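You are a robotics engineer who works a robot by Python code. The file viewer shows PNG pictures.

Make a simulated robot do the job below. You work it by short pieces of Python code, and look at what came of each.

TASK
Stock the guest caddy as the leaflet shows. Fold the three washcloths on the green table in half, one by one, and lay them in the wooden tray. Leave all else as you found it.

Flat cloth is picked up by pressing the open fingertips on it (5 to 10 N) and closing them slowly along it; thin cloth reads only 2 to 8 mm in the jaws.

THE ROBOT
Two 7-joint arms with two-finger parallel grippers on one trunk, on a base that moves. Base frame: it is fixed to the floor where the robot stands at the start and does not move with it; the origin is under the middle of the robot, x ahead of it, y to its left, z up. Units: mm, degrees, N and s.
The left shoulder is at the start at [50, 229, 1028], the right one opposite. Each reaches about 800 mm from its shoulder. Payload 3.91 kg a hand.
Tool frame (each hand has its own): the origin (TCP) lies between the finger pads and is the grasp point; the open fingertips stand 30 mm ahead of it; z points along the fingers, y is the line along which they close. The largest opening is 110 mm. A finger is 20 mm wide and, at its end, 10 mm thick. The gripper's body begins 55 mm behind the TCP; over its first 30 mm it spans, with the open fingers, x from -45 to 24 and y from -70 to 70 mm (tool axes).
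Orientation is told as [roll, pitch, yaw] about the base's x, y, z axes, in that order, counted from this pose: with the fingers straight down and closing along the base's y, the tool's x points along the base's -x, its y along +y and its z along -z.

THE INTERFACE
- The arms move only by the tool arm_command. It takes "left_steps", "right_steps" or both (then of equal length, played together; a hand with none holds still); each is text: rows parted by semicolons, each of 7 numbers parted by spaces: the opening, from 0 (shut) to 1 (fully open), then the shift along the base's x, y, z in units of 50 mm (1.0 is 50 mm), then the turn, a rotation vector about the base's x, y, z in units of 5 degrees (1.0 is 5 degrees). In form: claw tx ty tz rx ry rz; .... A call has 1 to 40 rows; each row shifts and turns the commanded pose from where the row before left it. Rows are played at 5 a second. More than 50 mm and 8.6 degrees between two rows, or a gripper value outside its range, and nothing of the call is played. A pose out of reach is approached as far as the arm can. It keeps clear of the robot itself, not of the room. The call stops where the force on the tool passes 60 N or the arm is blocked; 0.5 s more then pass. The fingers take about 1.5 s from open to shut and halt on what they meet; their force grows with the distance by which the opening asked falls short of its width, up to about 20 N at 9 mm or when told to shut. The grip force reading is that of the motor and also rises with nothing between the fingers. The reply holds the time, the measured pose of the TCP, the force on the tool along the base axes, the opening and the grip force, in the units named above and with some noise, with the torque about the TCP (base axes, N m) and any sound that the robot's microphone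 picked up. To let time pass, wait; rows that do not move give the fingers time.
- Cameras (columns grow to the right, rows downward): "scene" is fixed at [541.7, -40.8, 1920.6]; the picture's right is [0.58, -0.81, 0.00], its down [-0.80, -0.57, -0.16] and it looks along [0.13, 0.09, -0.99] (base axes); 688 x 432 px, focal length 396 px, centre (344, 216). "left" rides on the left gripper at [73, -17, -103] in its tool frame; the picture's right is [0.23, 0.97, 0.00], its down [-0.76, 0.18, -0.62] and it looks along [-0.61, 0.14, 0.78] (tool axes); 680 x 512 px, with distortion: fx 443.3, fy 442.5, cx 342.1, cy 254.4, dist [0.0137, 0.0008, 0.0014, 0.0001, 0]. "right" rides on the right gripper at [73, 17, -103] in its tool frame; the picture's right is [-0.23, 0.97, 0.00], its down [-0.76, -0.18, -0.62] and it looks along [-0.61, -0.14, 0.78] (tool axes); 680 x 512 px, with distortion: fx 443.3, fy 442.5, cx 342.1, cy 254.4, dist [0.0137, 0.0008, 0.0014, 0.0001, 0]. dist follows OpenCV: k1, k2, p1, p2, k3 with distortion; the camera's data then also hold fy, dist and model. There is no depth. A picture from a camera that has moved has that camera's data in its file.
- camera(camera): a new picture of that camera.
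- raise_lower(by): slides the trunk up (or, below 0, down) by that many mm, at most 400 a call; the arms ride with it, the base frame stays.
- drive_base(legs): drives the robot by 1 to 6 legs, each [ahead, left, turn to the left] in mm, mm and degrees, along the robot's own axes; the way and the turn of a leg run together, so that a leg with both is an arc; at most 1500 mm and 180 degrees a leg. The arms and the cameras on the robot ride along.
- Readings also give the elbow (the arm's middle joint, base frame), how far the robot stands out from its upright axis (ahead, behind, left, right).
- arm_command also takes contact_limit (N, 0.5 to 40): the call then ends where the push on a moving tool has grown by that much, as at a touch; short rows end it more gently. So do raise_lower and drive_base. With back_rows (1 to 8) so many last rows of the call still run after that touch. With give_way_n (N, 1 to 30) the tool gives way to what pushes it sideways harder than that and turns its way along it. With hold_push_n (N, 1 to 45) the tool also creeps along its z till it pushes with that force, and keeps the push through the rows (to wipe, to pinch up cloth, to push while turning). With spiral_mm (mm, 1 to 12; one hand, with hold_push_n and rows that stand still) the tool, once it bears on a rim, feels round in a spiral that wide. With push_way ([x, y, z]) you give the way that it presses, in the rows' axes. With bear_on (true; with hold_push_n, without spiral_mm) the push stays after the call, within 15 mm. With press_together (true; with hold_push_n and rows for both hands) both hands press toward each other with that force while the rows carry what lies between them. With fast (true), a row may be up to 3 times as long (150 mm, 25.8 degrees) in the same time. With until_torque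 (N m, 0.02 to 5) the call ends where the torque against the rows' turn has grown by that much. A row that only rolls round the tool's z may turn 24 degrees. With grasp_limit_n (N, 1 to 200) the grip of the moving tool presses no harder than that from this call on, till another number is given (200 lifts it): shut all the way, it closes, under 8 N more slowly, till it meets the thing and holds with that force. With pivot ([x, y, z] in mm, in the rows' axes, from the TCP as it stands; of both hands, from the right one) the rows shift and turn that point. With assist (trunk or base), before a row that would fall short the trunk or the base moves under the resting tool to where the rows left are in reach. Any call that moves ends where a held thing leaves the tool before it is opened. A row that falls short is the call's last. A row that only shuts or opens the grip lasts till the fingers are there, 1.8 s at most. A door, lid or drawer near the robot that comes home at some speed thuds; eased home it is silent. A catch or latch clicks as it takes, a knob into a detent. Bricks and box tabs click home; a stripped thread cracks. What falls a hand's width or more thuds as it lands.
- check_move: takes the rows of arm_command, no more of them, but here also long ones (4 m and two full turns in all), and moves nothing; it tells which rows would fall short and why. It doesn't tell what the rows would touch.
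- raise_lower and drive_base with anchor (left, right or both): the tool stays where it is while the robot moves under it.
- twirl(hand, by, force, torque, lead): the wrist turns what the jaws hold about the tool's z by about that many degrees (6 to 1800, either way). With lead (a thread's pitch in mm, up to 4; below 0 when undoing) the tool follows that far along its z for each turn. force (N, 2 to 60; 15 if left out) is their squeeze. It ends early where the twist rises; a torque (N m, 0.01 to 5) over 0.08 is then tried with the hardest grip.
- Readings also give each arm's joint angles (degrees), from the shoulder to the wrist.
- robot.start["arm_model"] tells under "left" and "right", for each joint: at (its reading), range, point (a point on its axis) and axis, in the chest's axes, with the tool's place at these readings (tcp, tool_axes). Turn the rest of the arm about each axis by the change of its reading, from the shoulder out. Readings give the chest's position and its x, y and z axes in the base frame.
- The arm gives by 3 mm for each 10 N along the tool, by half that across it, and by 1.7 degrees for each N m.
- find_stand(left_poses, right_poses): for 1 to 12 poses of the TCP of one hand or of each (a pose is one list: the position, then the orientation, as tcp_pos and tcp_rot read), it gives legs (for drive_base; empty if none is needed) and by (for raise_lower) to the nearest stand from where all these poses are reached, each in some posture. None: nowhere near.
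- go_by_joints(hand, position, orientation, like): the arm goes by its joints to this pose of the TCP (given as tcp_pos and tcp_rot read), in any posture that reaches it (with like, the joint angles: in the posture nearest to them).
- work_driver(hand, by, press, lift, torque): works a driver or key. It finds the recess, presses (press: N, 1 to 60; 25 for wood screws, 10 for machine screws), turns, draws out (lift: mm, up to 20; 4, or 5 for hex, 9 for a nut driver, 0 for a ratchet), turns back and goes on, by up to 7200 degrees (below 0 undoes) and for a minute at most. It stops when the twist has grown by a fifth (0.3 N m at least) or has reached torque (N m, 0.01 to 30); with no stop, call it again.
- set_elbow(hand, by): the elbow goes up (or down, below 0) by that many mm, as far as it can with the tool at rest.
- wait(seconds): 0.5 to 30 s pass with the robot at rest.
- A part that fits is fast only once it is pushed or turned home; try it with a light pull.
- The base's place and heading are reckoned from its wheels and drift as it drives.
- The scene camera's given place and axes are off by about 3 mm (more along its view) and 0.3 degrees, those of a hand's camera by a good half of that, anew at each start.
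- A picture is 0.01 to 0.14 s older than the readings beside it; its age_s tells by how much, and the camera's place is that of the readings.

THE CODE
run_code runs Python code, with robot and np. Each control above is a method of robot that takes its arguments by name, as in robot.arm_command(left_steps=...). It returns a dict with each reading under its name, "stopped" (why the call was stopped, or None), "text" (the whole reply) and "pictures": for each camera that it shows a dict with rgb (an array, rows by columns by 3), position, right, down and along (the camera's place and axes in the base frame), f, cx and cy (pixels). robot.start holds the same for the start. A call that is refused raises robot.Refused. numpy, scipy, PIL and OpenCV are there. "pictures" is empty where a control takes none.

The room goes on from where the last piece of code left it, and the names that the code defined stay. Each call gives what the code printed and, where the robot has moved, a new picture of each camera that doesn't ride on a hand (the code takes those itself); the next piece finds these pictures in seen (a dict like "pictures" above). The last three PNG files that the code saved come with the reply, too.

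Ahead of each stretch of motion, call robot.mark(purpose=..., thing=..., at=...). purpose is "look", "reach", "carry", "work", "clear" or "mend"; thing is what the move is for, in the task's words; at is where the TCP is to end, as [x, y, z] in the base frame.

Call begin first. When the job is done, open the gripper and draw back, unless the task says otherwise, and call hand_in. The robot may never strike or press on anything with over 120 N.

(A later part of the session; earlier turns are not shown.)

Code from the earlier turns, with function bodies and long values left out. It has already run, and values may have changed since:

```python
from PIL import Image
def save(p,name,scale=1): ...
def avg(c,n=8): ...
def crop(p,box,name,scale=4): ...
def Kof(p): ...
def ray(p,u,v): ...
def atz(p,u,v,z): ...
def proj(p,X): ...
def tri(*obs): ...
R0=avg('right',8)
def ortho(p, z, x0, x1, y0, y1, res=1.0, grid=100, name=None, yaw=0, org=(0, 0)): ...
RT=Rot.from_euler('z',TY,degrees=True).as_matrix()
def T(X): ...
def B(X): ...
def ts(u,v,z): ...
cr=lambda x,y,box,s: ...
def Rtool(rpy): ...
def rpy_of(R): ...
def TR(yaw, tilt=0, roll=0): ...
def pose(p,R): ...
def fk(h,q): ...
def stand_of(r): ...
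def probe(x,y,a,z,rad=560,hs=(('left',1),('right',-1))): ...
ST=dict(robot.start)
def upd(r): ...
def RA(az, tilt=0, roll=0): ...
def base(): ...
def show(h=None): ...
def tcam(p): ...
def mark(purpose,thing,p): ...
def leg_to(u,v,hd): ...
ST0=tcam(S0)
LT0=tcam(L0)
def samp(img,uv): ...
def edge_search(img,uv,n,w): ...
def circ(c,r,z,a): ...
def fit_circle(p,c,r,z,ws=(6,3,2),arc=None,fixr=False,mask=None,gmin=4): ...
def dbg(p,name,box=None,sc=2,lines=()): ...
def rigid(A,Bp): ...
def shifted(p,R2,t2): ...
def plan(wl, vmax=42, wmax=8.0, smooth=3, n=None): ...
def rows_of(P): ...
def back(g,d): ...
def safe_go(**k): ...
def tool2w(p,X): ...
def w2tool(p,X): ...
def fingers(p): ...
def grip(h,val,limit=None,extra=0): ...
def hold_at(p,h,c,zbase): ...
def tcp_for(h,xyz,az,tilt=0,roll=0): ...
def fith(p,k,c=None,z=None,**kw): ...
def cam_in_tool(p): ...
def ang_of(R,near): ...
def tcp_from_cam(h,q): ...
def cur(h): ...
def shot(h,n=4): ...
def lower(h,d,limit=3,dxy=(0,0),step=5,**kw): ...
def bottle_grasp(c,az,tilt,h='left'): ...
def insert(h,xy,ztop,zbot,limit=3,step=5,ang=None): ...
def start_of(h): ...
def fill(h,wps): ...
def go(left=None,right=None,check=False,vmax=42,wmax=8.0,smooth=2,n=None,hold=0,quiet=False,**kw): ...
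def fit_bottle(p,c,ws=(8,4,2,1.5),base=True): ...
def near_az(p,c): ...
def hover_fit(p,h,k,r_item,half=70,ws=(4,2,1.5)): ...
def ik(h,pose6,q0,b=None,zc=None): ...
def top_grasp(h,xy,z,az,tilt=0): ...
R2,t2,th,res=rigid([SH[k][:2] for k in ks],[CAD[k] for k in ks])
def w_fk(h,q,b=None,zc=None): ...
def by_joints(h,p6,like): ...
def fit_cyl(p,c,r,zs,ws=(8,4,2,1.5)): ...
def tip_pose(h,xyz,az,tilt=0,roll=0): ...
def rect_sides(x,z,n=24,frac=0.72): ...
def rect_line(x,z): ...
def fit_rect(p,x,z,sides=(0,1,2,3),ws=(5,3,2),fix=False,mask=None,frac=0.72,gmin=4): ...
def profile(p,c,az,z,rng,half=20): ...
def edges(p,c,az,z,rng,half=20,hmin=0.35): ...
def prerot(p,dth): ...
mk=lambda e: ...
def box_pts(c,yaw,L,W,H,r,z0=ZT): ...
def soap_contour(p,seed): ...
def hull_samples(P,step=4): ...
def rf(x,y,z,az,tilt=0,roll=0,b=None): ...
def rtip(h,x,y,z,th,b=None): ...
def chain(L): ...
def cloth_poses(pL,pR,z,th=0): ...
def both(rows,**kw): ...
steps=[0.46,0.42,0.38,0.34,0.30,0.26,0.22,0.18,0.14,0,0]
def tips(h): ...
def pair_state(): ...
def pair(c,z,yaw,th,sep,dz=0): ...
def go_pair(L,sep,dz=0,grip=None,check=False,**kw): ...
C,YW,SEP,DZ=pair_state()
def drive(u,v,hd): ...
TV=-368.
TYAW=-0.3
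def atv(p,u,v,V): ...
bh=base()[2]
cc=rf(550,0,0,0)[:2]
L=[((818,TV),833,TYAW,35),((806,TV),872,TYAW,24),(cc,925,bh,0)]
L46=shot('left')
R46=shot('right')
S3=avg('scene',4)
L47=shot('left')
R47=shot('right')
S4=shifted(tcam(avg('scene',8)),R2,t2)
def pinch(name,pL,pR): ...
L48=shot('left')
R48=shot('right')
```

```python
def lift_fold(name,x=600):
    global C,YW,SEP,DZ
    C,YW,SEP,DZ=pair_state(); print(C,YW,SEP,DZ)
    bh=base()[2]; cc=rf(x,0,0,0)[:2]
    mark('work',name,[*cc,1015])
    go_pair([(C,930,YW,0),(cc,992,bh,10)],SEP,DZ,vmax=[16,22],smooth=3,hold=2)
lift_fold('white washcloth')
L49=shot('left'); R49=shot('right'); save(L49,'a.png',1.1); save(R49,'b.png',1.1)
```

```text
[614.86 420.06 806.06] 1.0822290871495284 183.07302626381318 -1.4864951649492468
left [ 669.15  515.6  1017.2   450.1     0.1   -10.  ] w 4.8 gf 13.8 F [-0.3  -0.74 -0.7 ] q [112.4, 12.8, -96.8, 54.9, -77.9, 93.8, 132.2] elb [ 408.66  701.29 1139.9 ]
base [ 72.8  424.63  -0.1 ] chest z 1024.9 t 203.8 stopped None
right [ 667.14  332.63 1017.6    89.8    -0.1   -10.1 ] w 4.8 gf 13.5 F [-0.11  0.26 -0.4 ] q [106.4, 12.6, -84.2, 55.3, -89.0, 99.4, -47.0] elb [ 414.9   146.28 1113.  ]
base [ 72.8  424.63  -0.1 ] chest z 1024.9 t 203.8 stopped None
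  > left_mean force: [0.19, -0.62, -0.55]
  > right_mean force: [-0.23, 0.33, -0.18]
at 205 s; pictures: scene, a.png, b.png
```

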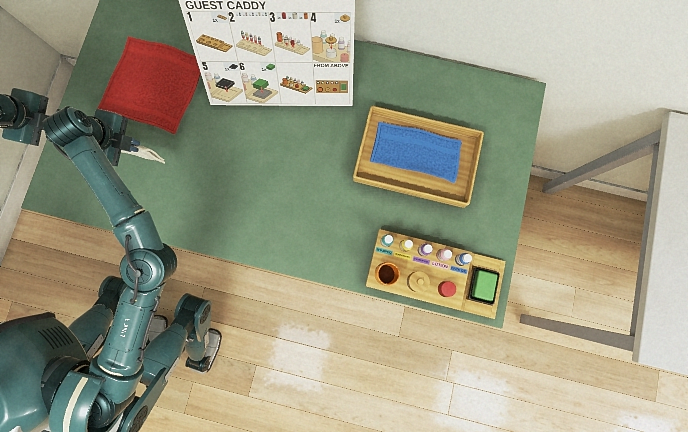

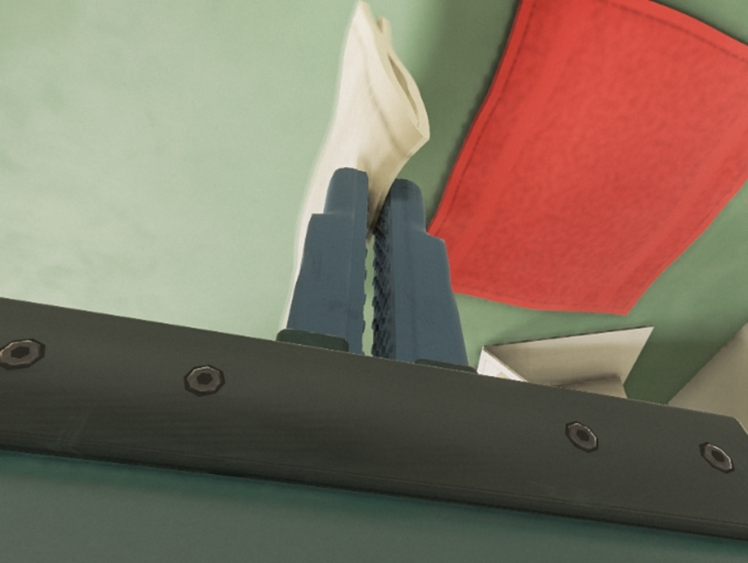

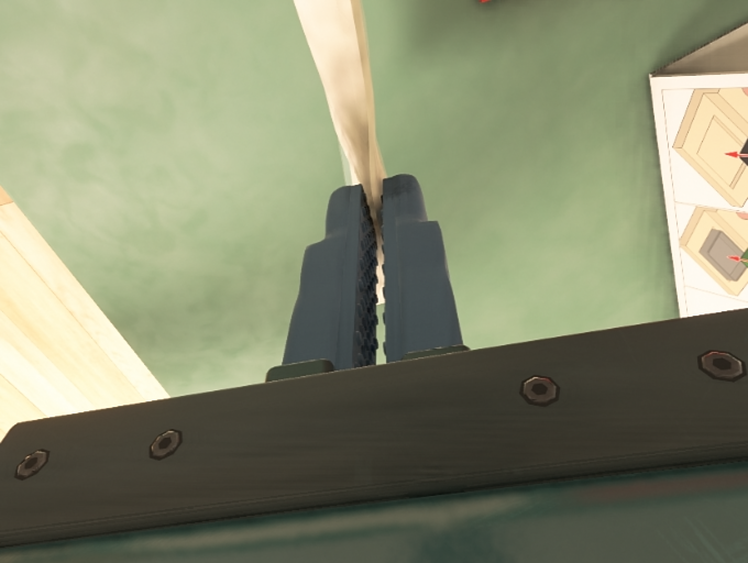

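```python
mark('carry','white washcloth',[815,-368,855])
drive(218,-352,-0.3)
L50=shot('left'); R50=shot('right'); save(L50,'a.png',1.1); save(R50,'b.png',1.1)
Image.fromarray(np.vstack([np.hstack([ortho(p,z,720,1030,-580,-160,0.6,50) for p in(L50,R50)]) for z in(845.5,816)])).save('c.png')
print(pair_state())
```

```text
left [ 815.5  -290.39 1016.3   449.5     0.2   -10.  ] w 4.8 gf 13.4 F [ 0.2  -0.84 -0.7 ] q [112.4, 12.8, -96.8, 54.9, -77.9, 93.8, 132.2] elb [ 556.31 -100.91 1139.7 ]
right [ 811.31 -473.13 1017.2    89.2    -0.    -10.  ] w 4.8 gf 13.4 F [-0.35  0.46  0.  ] q [106.3, 12.6, -84.2, 55.3, -89.0, 99.4, -47.0] elb [ 557.34 -655.99 1113.1 ]
base [ 212.83 -374.52   -0.9 ] chest z 1025.1 t 212.2 stopped None
(array([ 817.57, -381.51,  987.36]), np.float64(-0.8621592307980706), np.float64(183.24880062911356), np.float64(-1.0674779670383714))
at 213 s; pictures: scene, a.png, b.png, c.png
```

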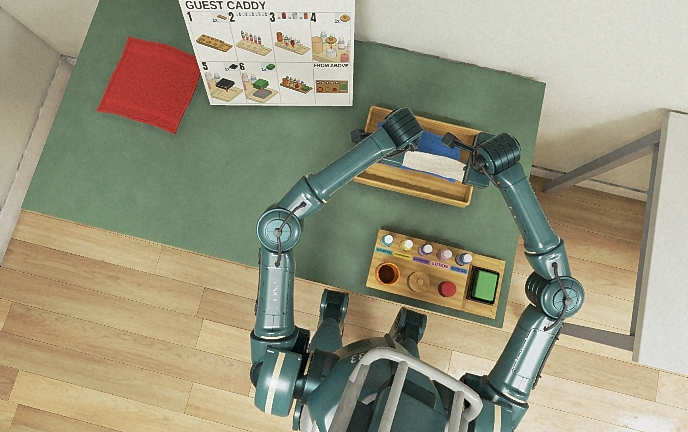

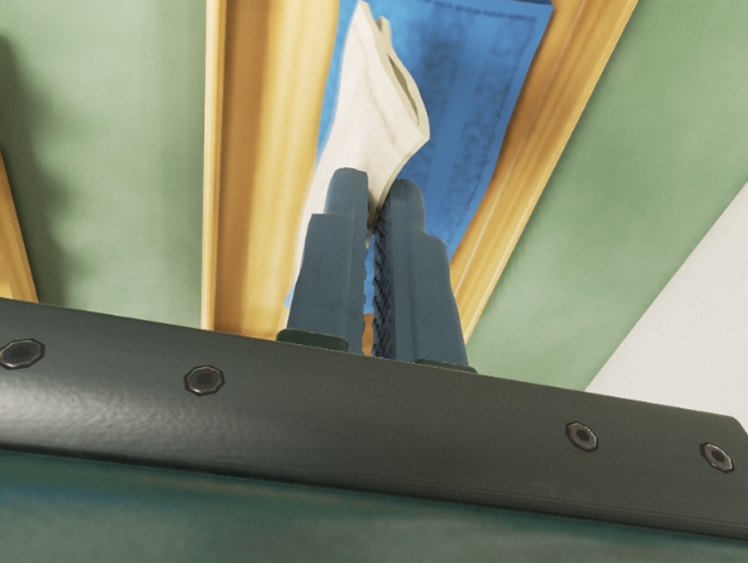

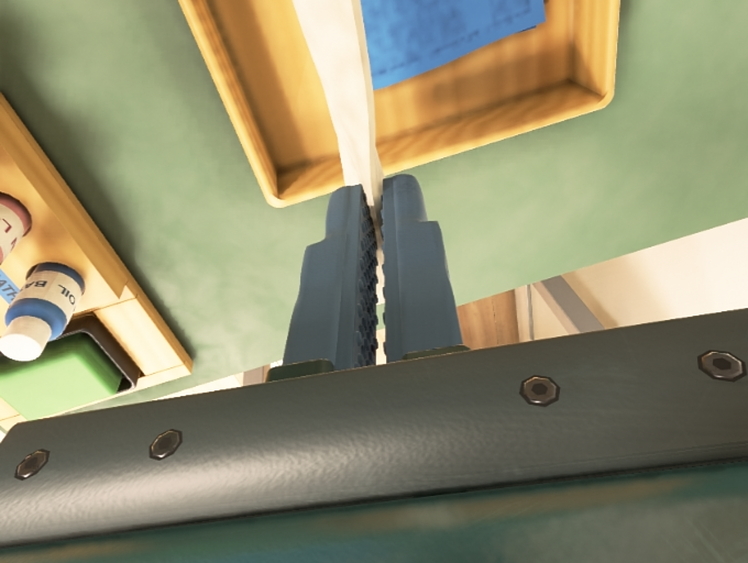

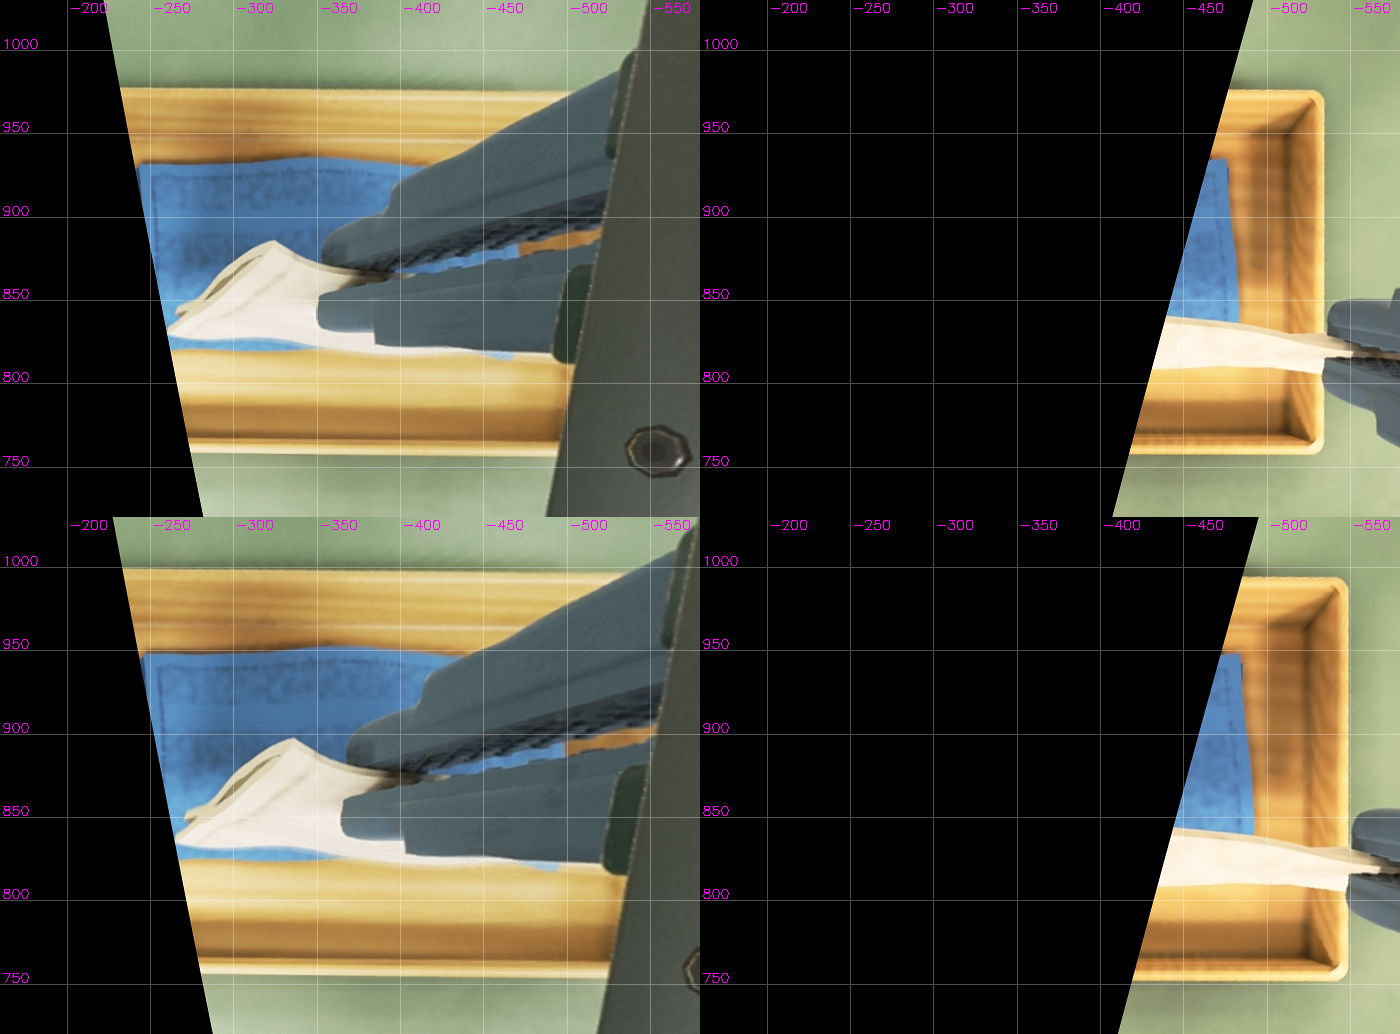

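```python
def lay(name,du,dz,tv,yaw):
    L=[((956+du,tv),968+dz,yaw,28),((950+du,tv),932+dz,yaw,32),((934+du,tv),911+dz,yaw,34),((886+du,tv),873+dz,yaw,35),((850+du,tv),835+dz,yaw,35),((838+du,tv),822+dz,yaw,35)]
    mark('carry',name,[821+du,tv,846+dz])
    go_pair(L,SEP,DZ,vmax=[24,14,12,14,14,9],wmax=5,hold=1); print(pair_state())
TV=-368.; TYAW=-0.6
lay('white washcloth',-9.5,9.5,TV,TYAW)
L51=shot('left'); R51=shot('right'); save(L51,'a.png',1.3); save(R51,'b.png',1.3)
S3=avg('scene',4); crop(S3,(335,85,515,225),'c.png',6)
```

```text
left [ 813.37 -276.61  855.8   449.7    -0.    -35.1 ] w 4.8 gf 13.5 F [ 0.24 -0.2  -0.6 ] q [104.0, 26.8, -111.7, 92.3, -113.0, 61.4, 165.7] elb [ 551.52  -26.73 1087.  ]
base [ 212.78 -374.39   -0.9 ] chest z 1025.2 t 217.9 stopped None
right [ 810.81 -459.04  856.4    89.5     0.2   -34.9 ] w 4.6 gf 13.5 F [ 0.19 -0.07  0.3 ] q [94.1, 24.3, -98.4, 89.6, -119.4, 69.9, -17.6] elb [ 552.93 -717.66 1043.1 ]
base [ 212.78 -374.39   -0.9 ] chest z 1025.2 t 217.9 stopped None
(array([ 828.83, -368.39,  831.2 ]), np.float64(-0.3507041481959732), np.float64(183.395450173791), np.float64(-1.6061377756265074))
at 218 s; pictures: scene, a.png, b.png, c.png
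```

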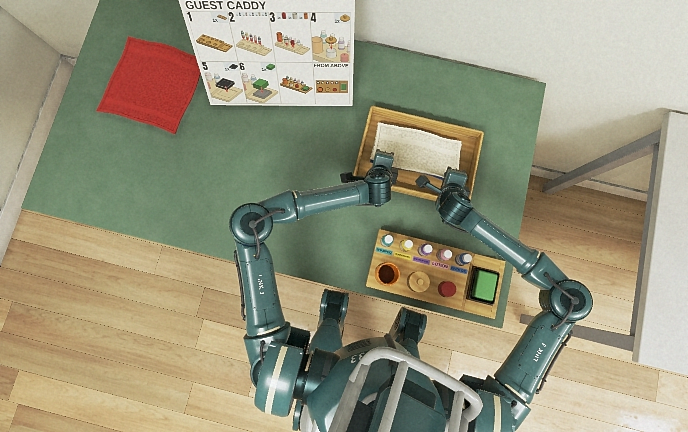

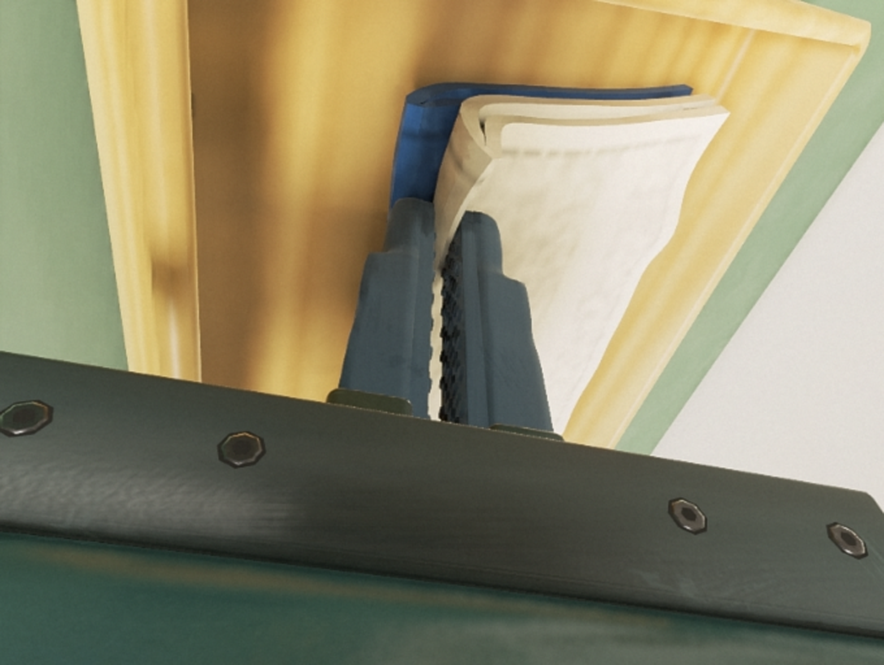

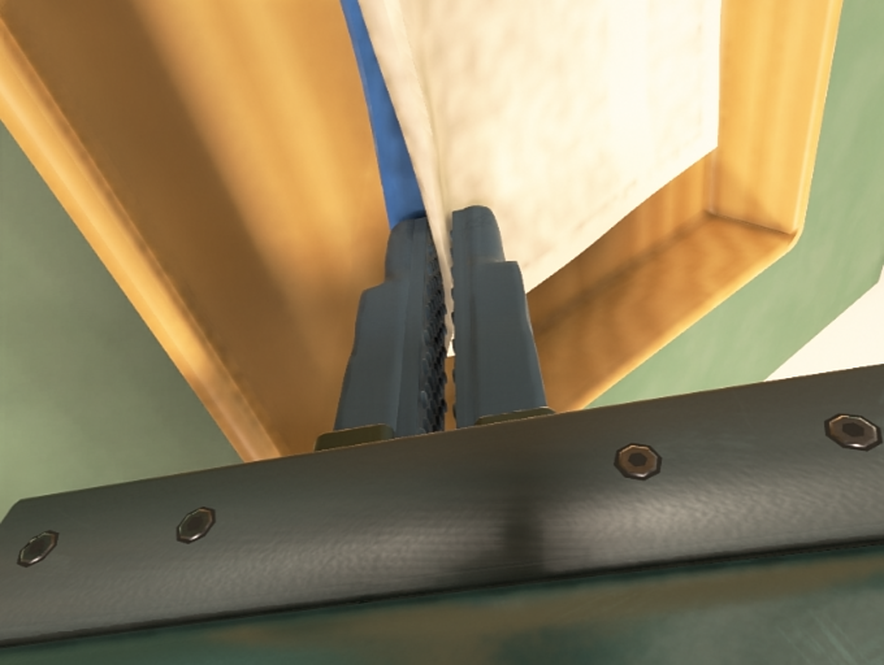

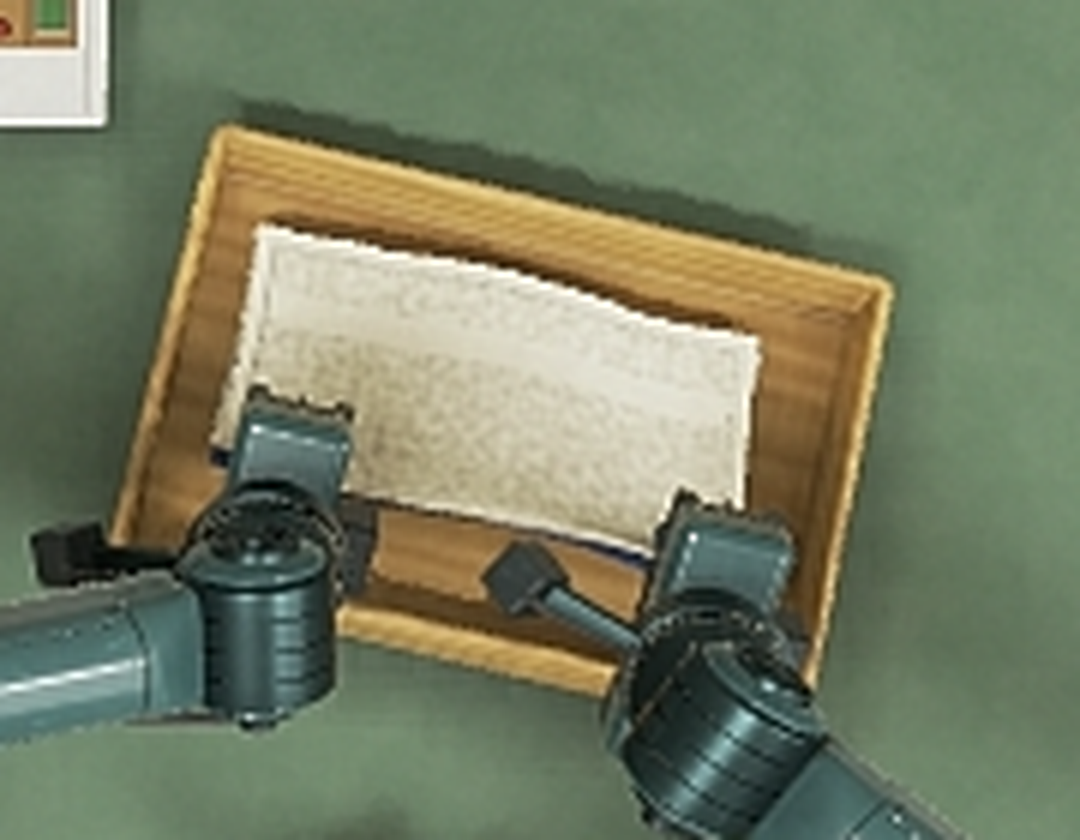

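```python
def release(name,du,dz,x):
    bh=base()[2]; cc=rf(x,0,0,0)[:2]
    mark('clear',name,[*cc,955])
    both([0.16])
    go_pair([((818+du,TV),833+dz,TYAW,35),((808+du,TV),872+dz,TYAW,24),(cc,925,bh,0)],SEP,DZ,grip=[0.16,0.3,0.5],vmax=[10,22,30],wmax=6,hold=1)
release('white washcloth',-9.5,9.5,600)
L52=shot('left'); save(L52,'a.png',1.1)
print('red from the last left picture',[atz(L49,x/1.1,y/1.1,804) for x,y in((630,315),)], 'table edge',atz(R49,60/1.1,280/1.1,800),atz(R49,165/1.1,398/1.1,800))
```

```text
left [ 813.27 -276.58  855.7   449.2    -0.    -35.1 ] w 17.8 gf 0.2 F [-0.3 -0.2 -0.8] q [104.0, 26.9, -111.7, 92.4, -112.9, 61.1, 165.2] elb [ 551.83  -25.67 1087.1 ]
right [ 810.78 -459.13  856.3    89.5     0.2   -34.9 ] w 17.6 gf 0.2 F [-0.11 -0.28  0.3 ] q [94.1, 24.3, -98.4, 89.6, -119.4, 69.8, -17.6] elb [ 552.93 -717.66 1043.1 ]
base [ 212.78 -374.39   -0.9 ] chest z 1025.2 t 218.4 stopped None
  > left_mean force: [0.0, -0.15, -0.67]
  > right_mean force: [0.16, -0.26, 0.24]
left [ 815.26 -292.34  954.3   449.2    -0.      0.1 ] w 53.5 gf 0.0 F [ 0.35  0.07 -0.5 ] q [106.6, 8.8, -101.0, 46.9, -72.3, 95.3, 127.4] elb [ 569.38 -122.08 1111.  ]
base [ 212.78 -374.39   -0.9 ] chest z 1025.9 t 221.2 stopped None
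right [ 810.68 -474.71  956.2    89.2     0.1     0.  ] w 54.2 gf 0.0 F [-0.5   0.09 -0.2 ] q [101.6, 9.8, -88.5, 48.0, -83.6, 100.1, -51.1] elb [ 566.26 -641.25 1088.1 ]
base [ 212.78 -374.39   -0.9 ] chest z 1025.9 t 221.2 stopped None
red from the last left picture [array([1029.65,  313.14,  804.  ])] table edge [445.39 242.8  800.  ] [451.15 100.61 800.  ]
at 221 s; pictures: scene, a.png
```

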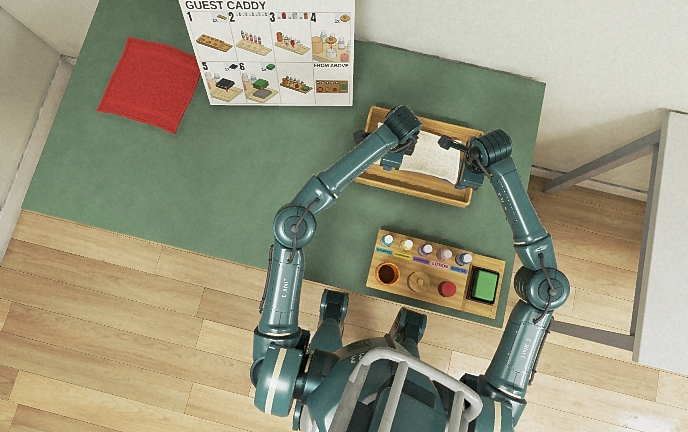

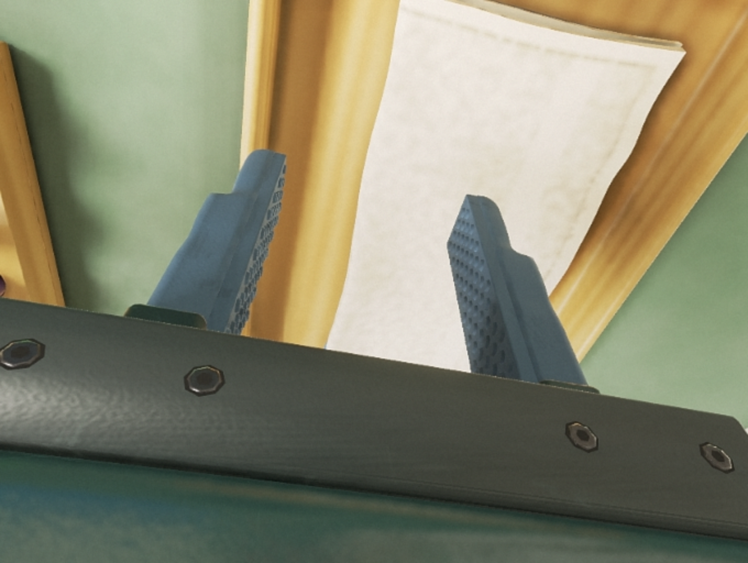

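```python
RT0=tcam(R0)
print('right leg foot',[atz(RT0,x,y,0) for x,y in((321,120),(333,112),(346,122))],'left cam',[atz(LT0,x,y,0) for x,y in((122,13),(131,35))])
print('table right edge',ts(502,327.5,800),'left',ts(22,208,800))
crop(R0,(280,90,400,350),'a.png',3)
Sx=tcam(avg('scene',4)); 
for z in (400,500,600): print(z,[atz(Sx,x,y,z)[:2]-base()[:2] for x,y in((321,291),(348,294),(401,308),(427,314))],[atz(ST0,x,y,z)[:2]@RT[:2,:2].T for x,y in((240,315),(260,328),(304,362),(324,378))])
print(stand_of(robot.find_stand(left_poses=[[float(v) for v in list(B([930,545,834]))+list(rpy_of(RT@RA(86)))]],right_poses=[[float(v) for v in list(B([918,362,834]))+list(rpy_of(RT@RA(86)))]])))
```

```text
right leg foot [array([ 493.7 , -666.82,    0.  ]), array([ 494.04, -629.64,    0.  ]), array([ 534.16, -617.22,    0.  ])] left cam [array([ 483.56, -638.  ,    0.  ]), array([ 527.18, -638.4 ,    0.  ])]
table right edge [ 465.98 -690.68  800.  ] left [466.72 709.93 800.  ]
400 [array([214.87, 210.05]), array([228.27, 108.36]), array([225.37, -96.96]), array([ 227.06, -196.21])] [array([210.62, 200.89]), array([216.7 , 111.32]), array([214.58, -93.87]), array([ 212.1 , -186.48])]
500 [array([218.83, 205.14]), array([231.35, 110.14]), array([228.64, -81.69]), array([ 230.21, -174.41])] [array([232.39, 185.  ]), array([238.07, 101.31]), array([236.09, -90.38]), array([ 233.78, -176.9 ])]
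600 [array([222.78, 200.23]), array([234.42, 111.91]), array([231.9 , -66.41]), array([ 233.37, -152.6 ])] [array([254.17, 169.1 ]), array([259.45,  91.31]), array([257.61, -86.89]), array([ 255.45, -167.32])]
None
at 221 s; pictures: scene, a.png
```

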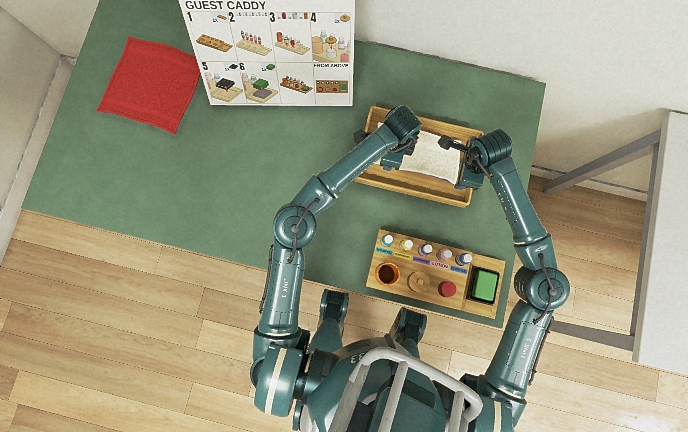

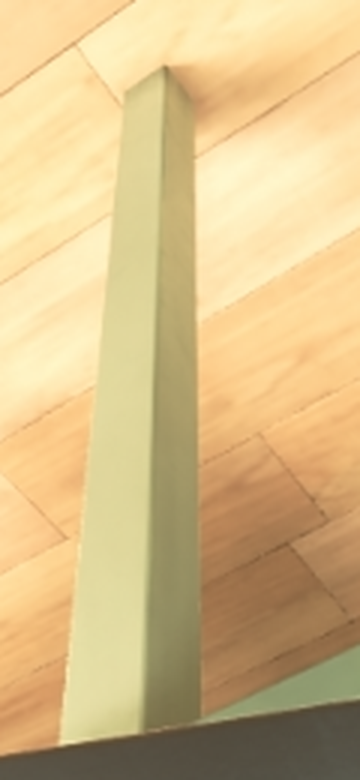

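```python
for h,p,q in (('left',[914,540,835,446,0,0],[95,5,-95,35,-85,88,120]),('right',[902,356,835,86,0,0],[92,-5,-90,30,-90,88,-55])):
    q,e,el=ik(h,p,np.array(q,float),b=np.array([293,405,0.])); print(h,np.round(q),round(e,2))
mark('reach','red washcloth',[908,448,834])
drive(291,388,0.3)
L53=shot('left'); R53=shot('right')
Image.fromarray(np.hstack([ortho(p,804,740,1080,260,620,0.5,50) for p in(L53,R53)])).save('c.png')
S5=shifted(tcam(avg('scene',8)),R2,t2); ortho(S5,825,720,1040,-580,-160,0.4,50,'b.png')
```

```text
left [ 92.  13. -96.  45. -85.  88. 118.] 0.0
right [ 90.   2. -91.  40. -89.  90. -48.] 0.01
left [897.82 497.59 954.   450.3   -0.     0.  ] w 53.5 gf 0.0 F [ 0.17  0.15 -0.5 ] q [106.7, 8.8, -101.0, 47.0, -72.3, 95.3, 127.5] elb [ 648.71  662.47 1111.  ]
right [896.88 315.17 955.8   90.2   -0.     0.  ] w 54.2 gf 0.2 F [-0.37  0.15 -0.3 ] q [101.6, 9.8, -88.6, 48.0, -83.7, 100.0, -51.0] elb [ 655.32  143.93 1088.1 ]
base [303.49 405.49   0.3 ] chest z 1025.9 t 228.1 stopped None
at 228 s; pictures: scene, c.png, b.png
```

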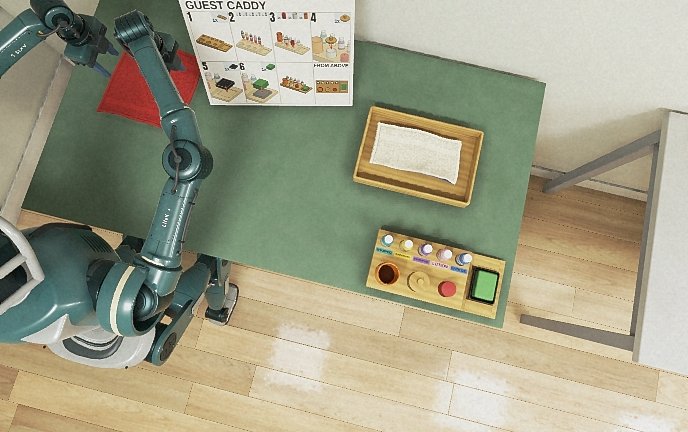

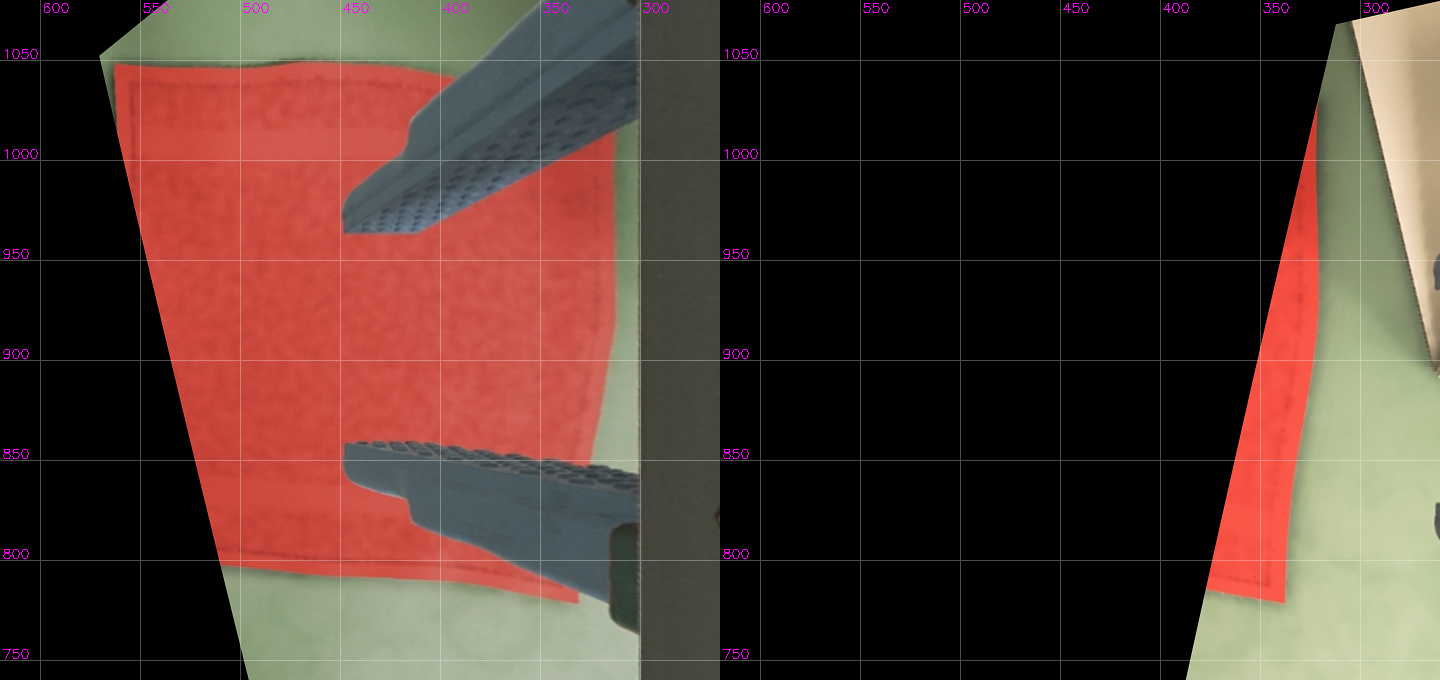

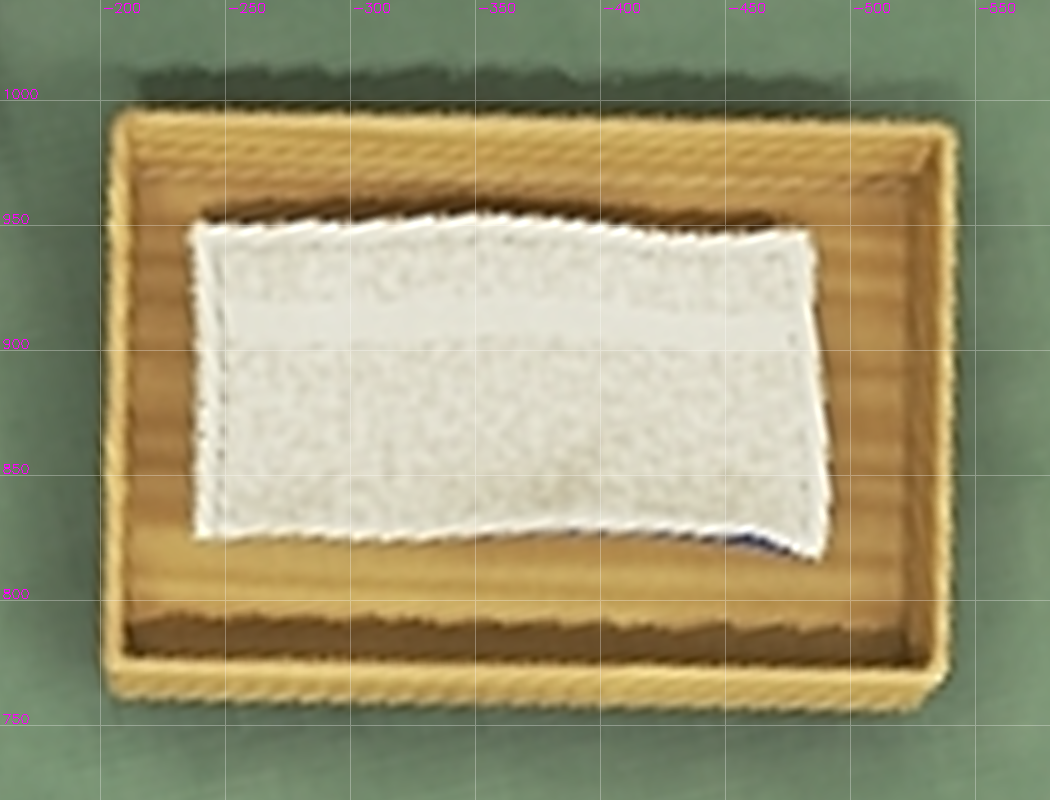

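```python
pinch('red washcloth',np.array([921.5,537.5]),np.array([908.3,354.8]))
L54=shot('left'); R54=shot('right'); save(L54,'a.png',1.1); save(R54,'b.png',1.1)
Image.fromarray(np.hstack([ortho(p,804,740,1080,260,620,0.6,50) for p in(L54,R54)])).save('c.png')
```

```text
left [922.65 536.77 839.3  446.1   -0.     0.2 ] w 53.5 gf 0.1 F [ 0.2 -0.3 -0.3] q [95.5, 11.4, -103.9, 44.2, -76.9, 85.3, 117.5] elb [ 657.47  677.38 1051.2 ]
base [303.38 405.21   0.3 ] chest z 1025.7 t 229.8 stopped None
right [907.8  353.77 839.8   85.9   -0.     0.2 ] w 54.2 gf 0.0 F [-0.52  0.32  0.  ] q [90.9, 3.0, -92.2, 42.0, -87.7, 89.4, -46.7] elb [ 663.61  180.57 1030.1 ]
base [303.38 405.21   0.3 ] chest z 1025.7 t 229.8 stopped None
left [922.65 536.77 835.1  445.9   -0.1   -0.1 ] w 53.5 gf 0.1 F [0.  0.  6.9] q [95.1, 11.5, -104.0, 44.4, -77.1, 84.5, 117.4] elb [ 657.53  677.25 1048.  ]
right [907.71 354.35 836.4   85.9    0.1    0.  ] w 54.2 gf 0.1 F [0.74 0.24 8.  ] q [90.5, 2.9, -92.3, 41.8, -87.9, 88.9, -46.8] elb [ 663.17  180.53 1028.1 ]
base [303.38 405.21   0.3 ] chest z 1026.1 t 231.0 stopped None
  > left_mean force: [-0.06, 0.07, 3.84]
  > right_mean force: [-0.02, 0.12, 4.09]
left [923.3  535.97 835.2  446.1   -0.    -0.3 ] w 4.8 gf 20.1 F [ 1.45 -1.76  7.4 ] q [95.1, 11.5, -104.0, 44.4, -77.3, 84.3, 117.6] elb [ 657.53  677.25 1048.  ]
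right [907.76 354.76 836.5   86.    -0.    -0.4 ] w 5.0 gf 14.1 F [0.72 1.54 5.9 ] q [90.6, 3.2, -92.4, 42.6, -88.1, 88.6, -46.4] elb [ 663.11  179.58 1028.  ]
base [303.38 405.21   0.3 ] chest z 1025.9 t 235.6 stopped None
  > left_mean force: [-0.23, -0.14, 6.95]
  > right_mean force: [-1.55, -0.42, 6.92]
at 236 s; pictures: scene, a.png, b.png, c.png
```

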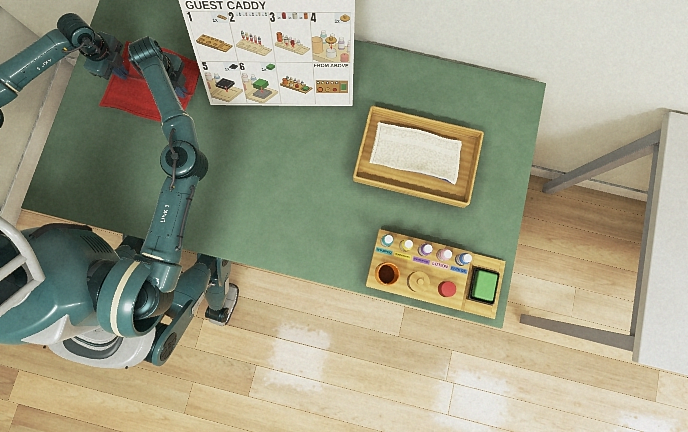

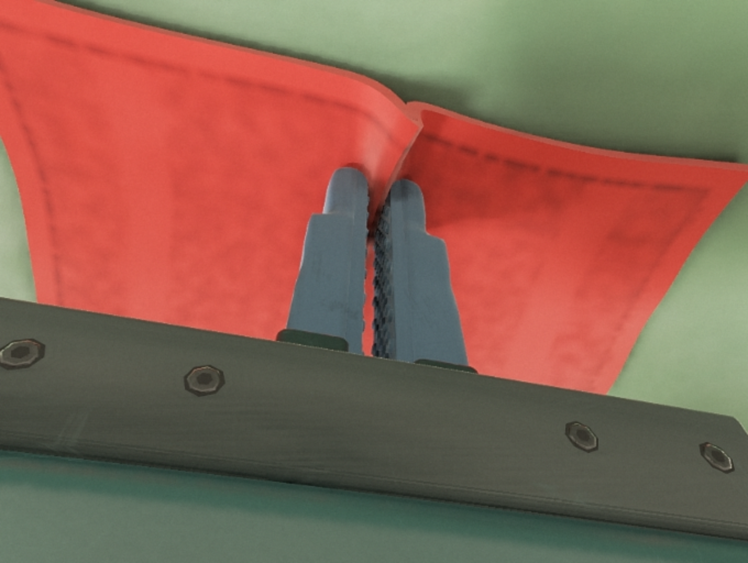

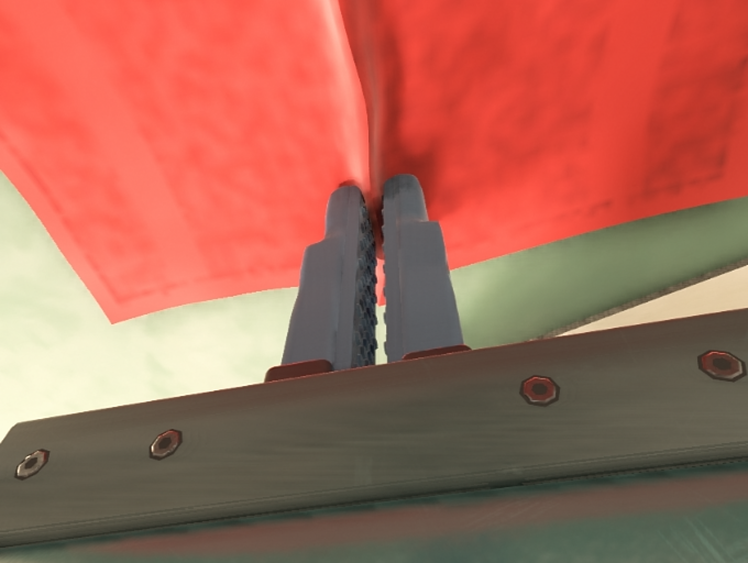

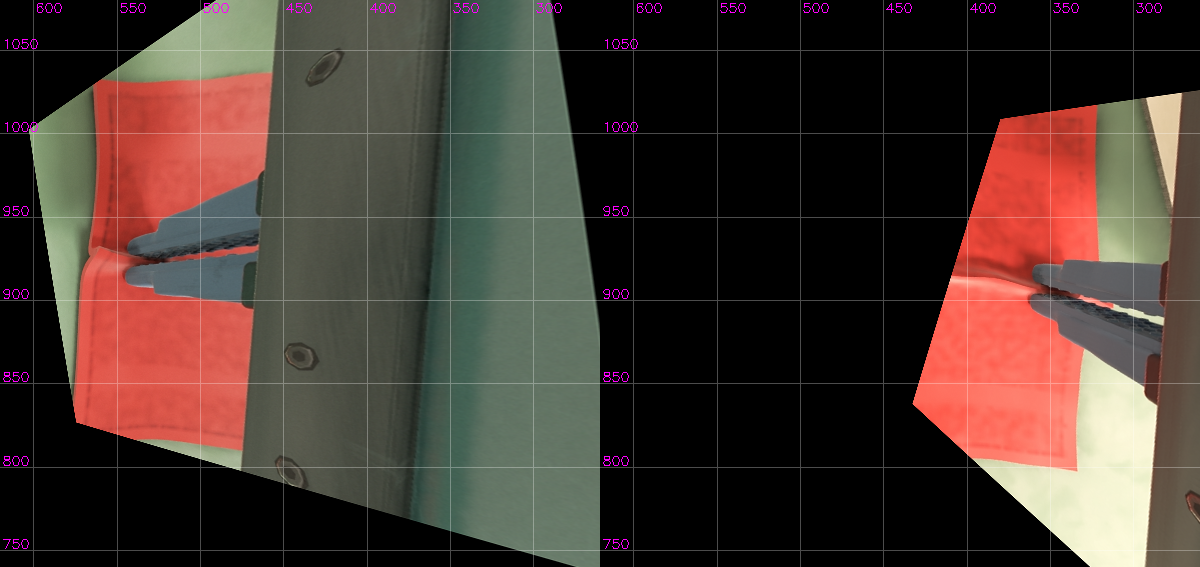

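```python
lift_fold('red washcloth',x=572)
L55=shot('left'); R55=shot('right'); save(L55,'a.png',1.1); save(R55,'b.png',1.1)
```

```text
[915.17 445.2  805.96] -4.385916634612727 182.3381185885174 -1.7139725997604955
left [ 870.84  498.8  1016.5   450.1     0.1    -9.8 ] w 4.6 gf 20.2 F [ 0.17 -0.39 -0.6 ] q [114.7, 17.0, -98.5, 65.2, -75.4, 92.4, 137.3] elb [ 627.02  705.71 1150.  ]
base [303.38 405.21   0.3 ] chest z 1025.9 t 239.2 stopped None
right [ 870.25  316.98 1018.2    90.1     0.3    -9.9 ] w 4.8 gf 13.7 F [0.02 0.32 0.  ] q [107.9, 17.0, -86.1, 65.4, -85.4, 98.6, -40.8] elb [ 640.59  104.69 1119.7 ]
base [303.38 405.21   0.3 ] chest z 1025.9 t 239.2 stopped None
  > left_mean force: [0.29, -0.35, -0.53]
  > right_mean force: [-0.44, -0.02, -0.25]
at 240 s; pictures: scene, a.png, b.png
```

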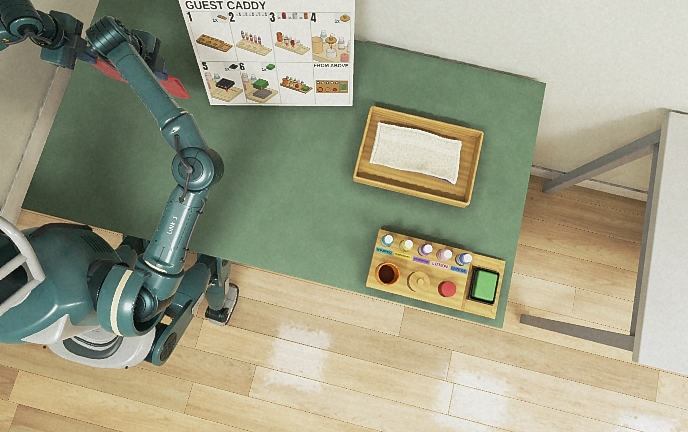

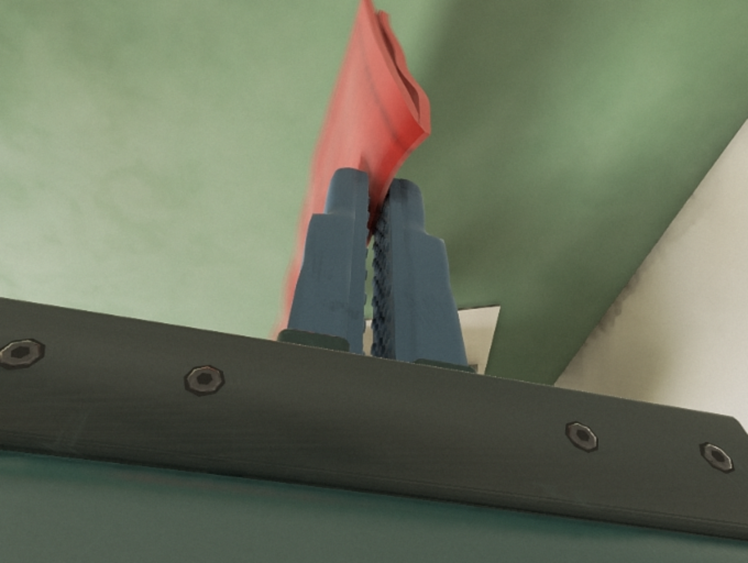

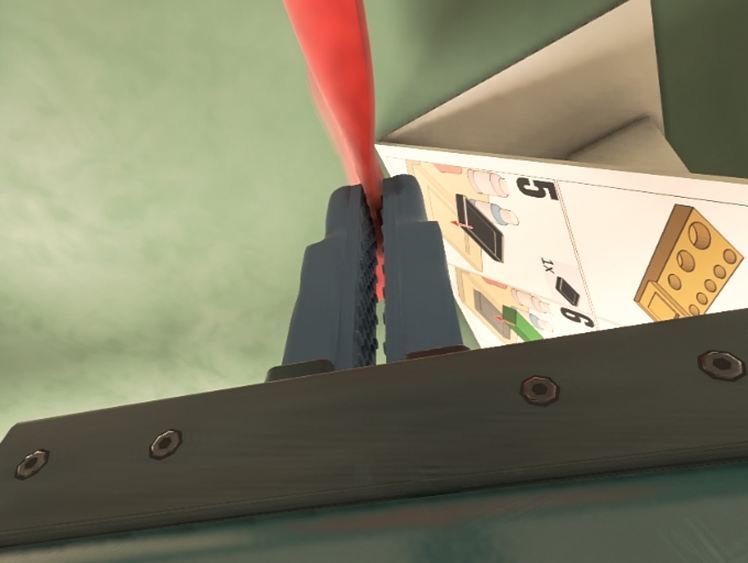

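```python
mark('carry','red washcloth',[807,-368,865])
drive(220,-352,-0.3)
L56=shot('left'); R56=shot('right'); save(L56,'a.png',1.1)
Image.fromarray(np.vstack([np.hstack([ortho(p,z,720,1030,-580,-160,0.6,50) for p in(L56,R56)]) for z in(845.5,826)])).save('c.png')
print(pair_state())
```

```text
left [ 782.5  -264.38 1016.2   448.8     0.1    -9.8 ] w 4.6 gf 20.7 F [ 0.19 -0.61 -0.6 ] q [114.7, 17.0, -98.5, 65.2, -75.4, 92.4, 137.3] elb [ 542.79  -51.24 1150.1 ]
right [ 777.96 -446.65 1017.5    88.8     0.3    -9.8 ] w 4.8 gf 13.9 F [-0.28  0.11  0.2 ] q [107.8, 17.0, -86.1, 65.3, -85.4, 98.6, -40.9] elb [ 542.43 -653.15 1120.2 ]
base [ 213.56 -346.06   -1.5 ] chest z 1025.8 t 247.3 stopped None
(array([ 784.3 , -355.42,  987.56]), np.float64(-0.9814773930821303), np.float64(182.50605364709156), np.float64(-1.7449949763907853))
at 248 s; pictures: scene, a.png, c.png
```

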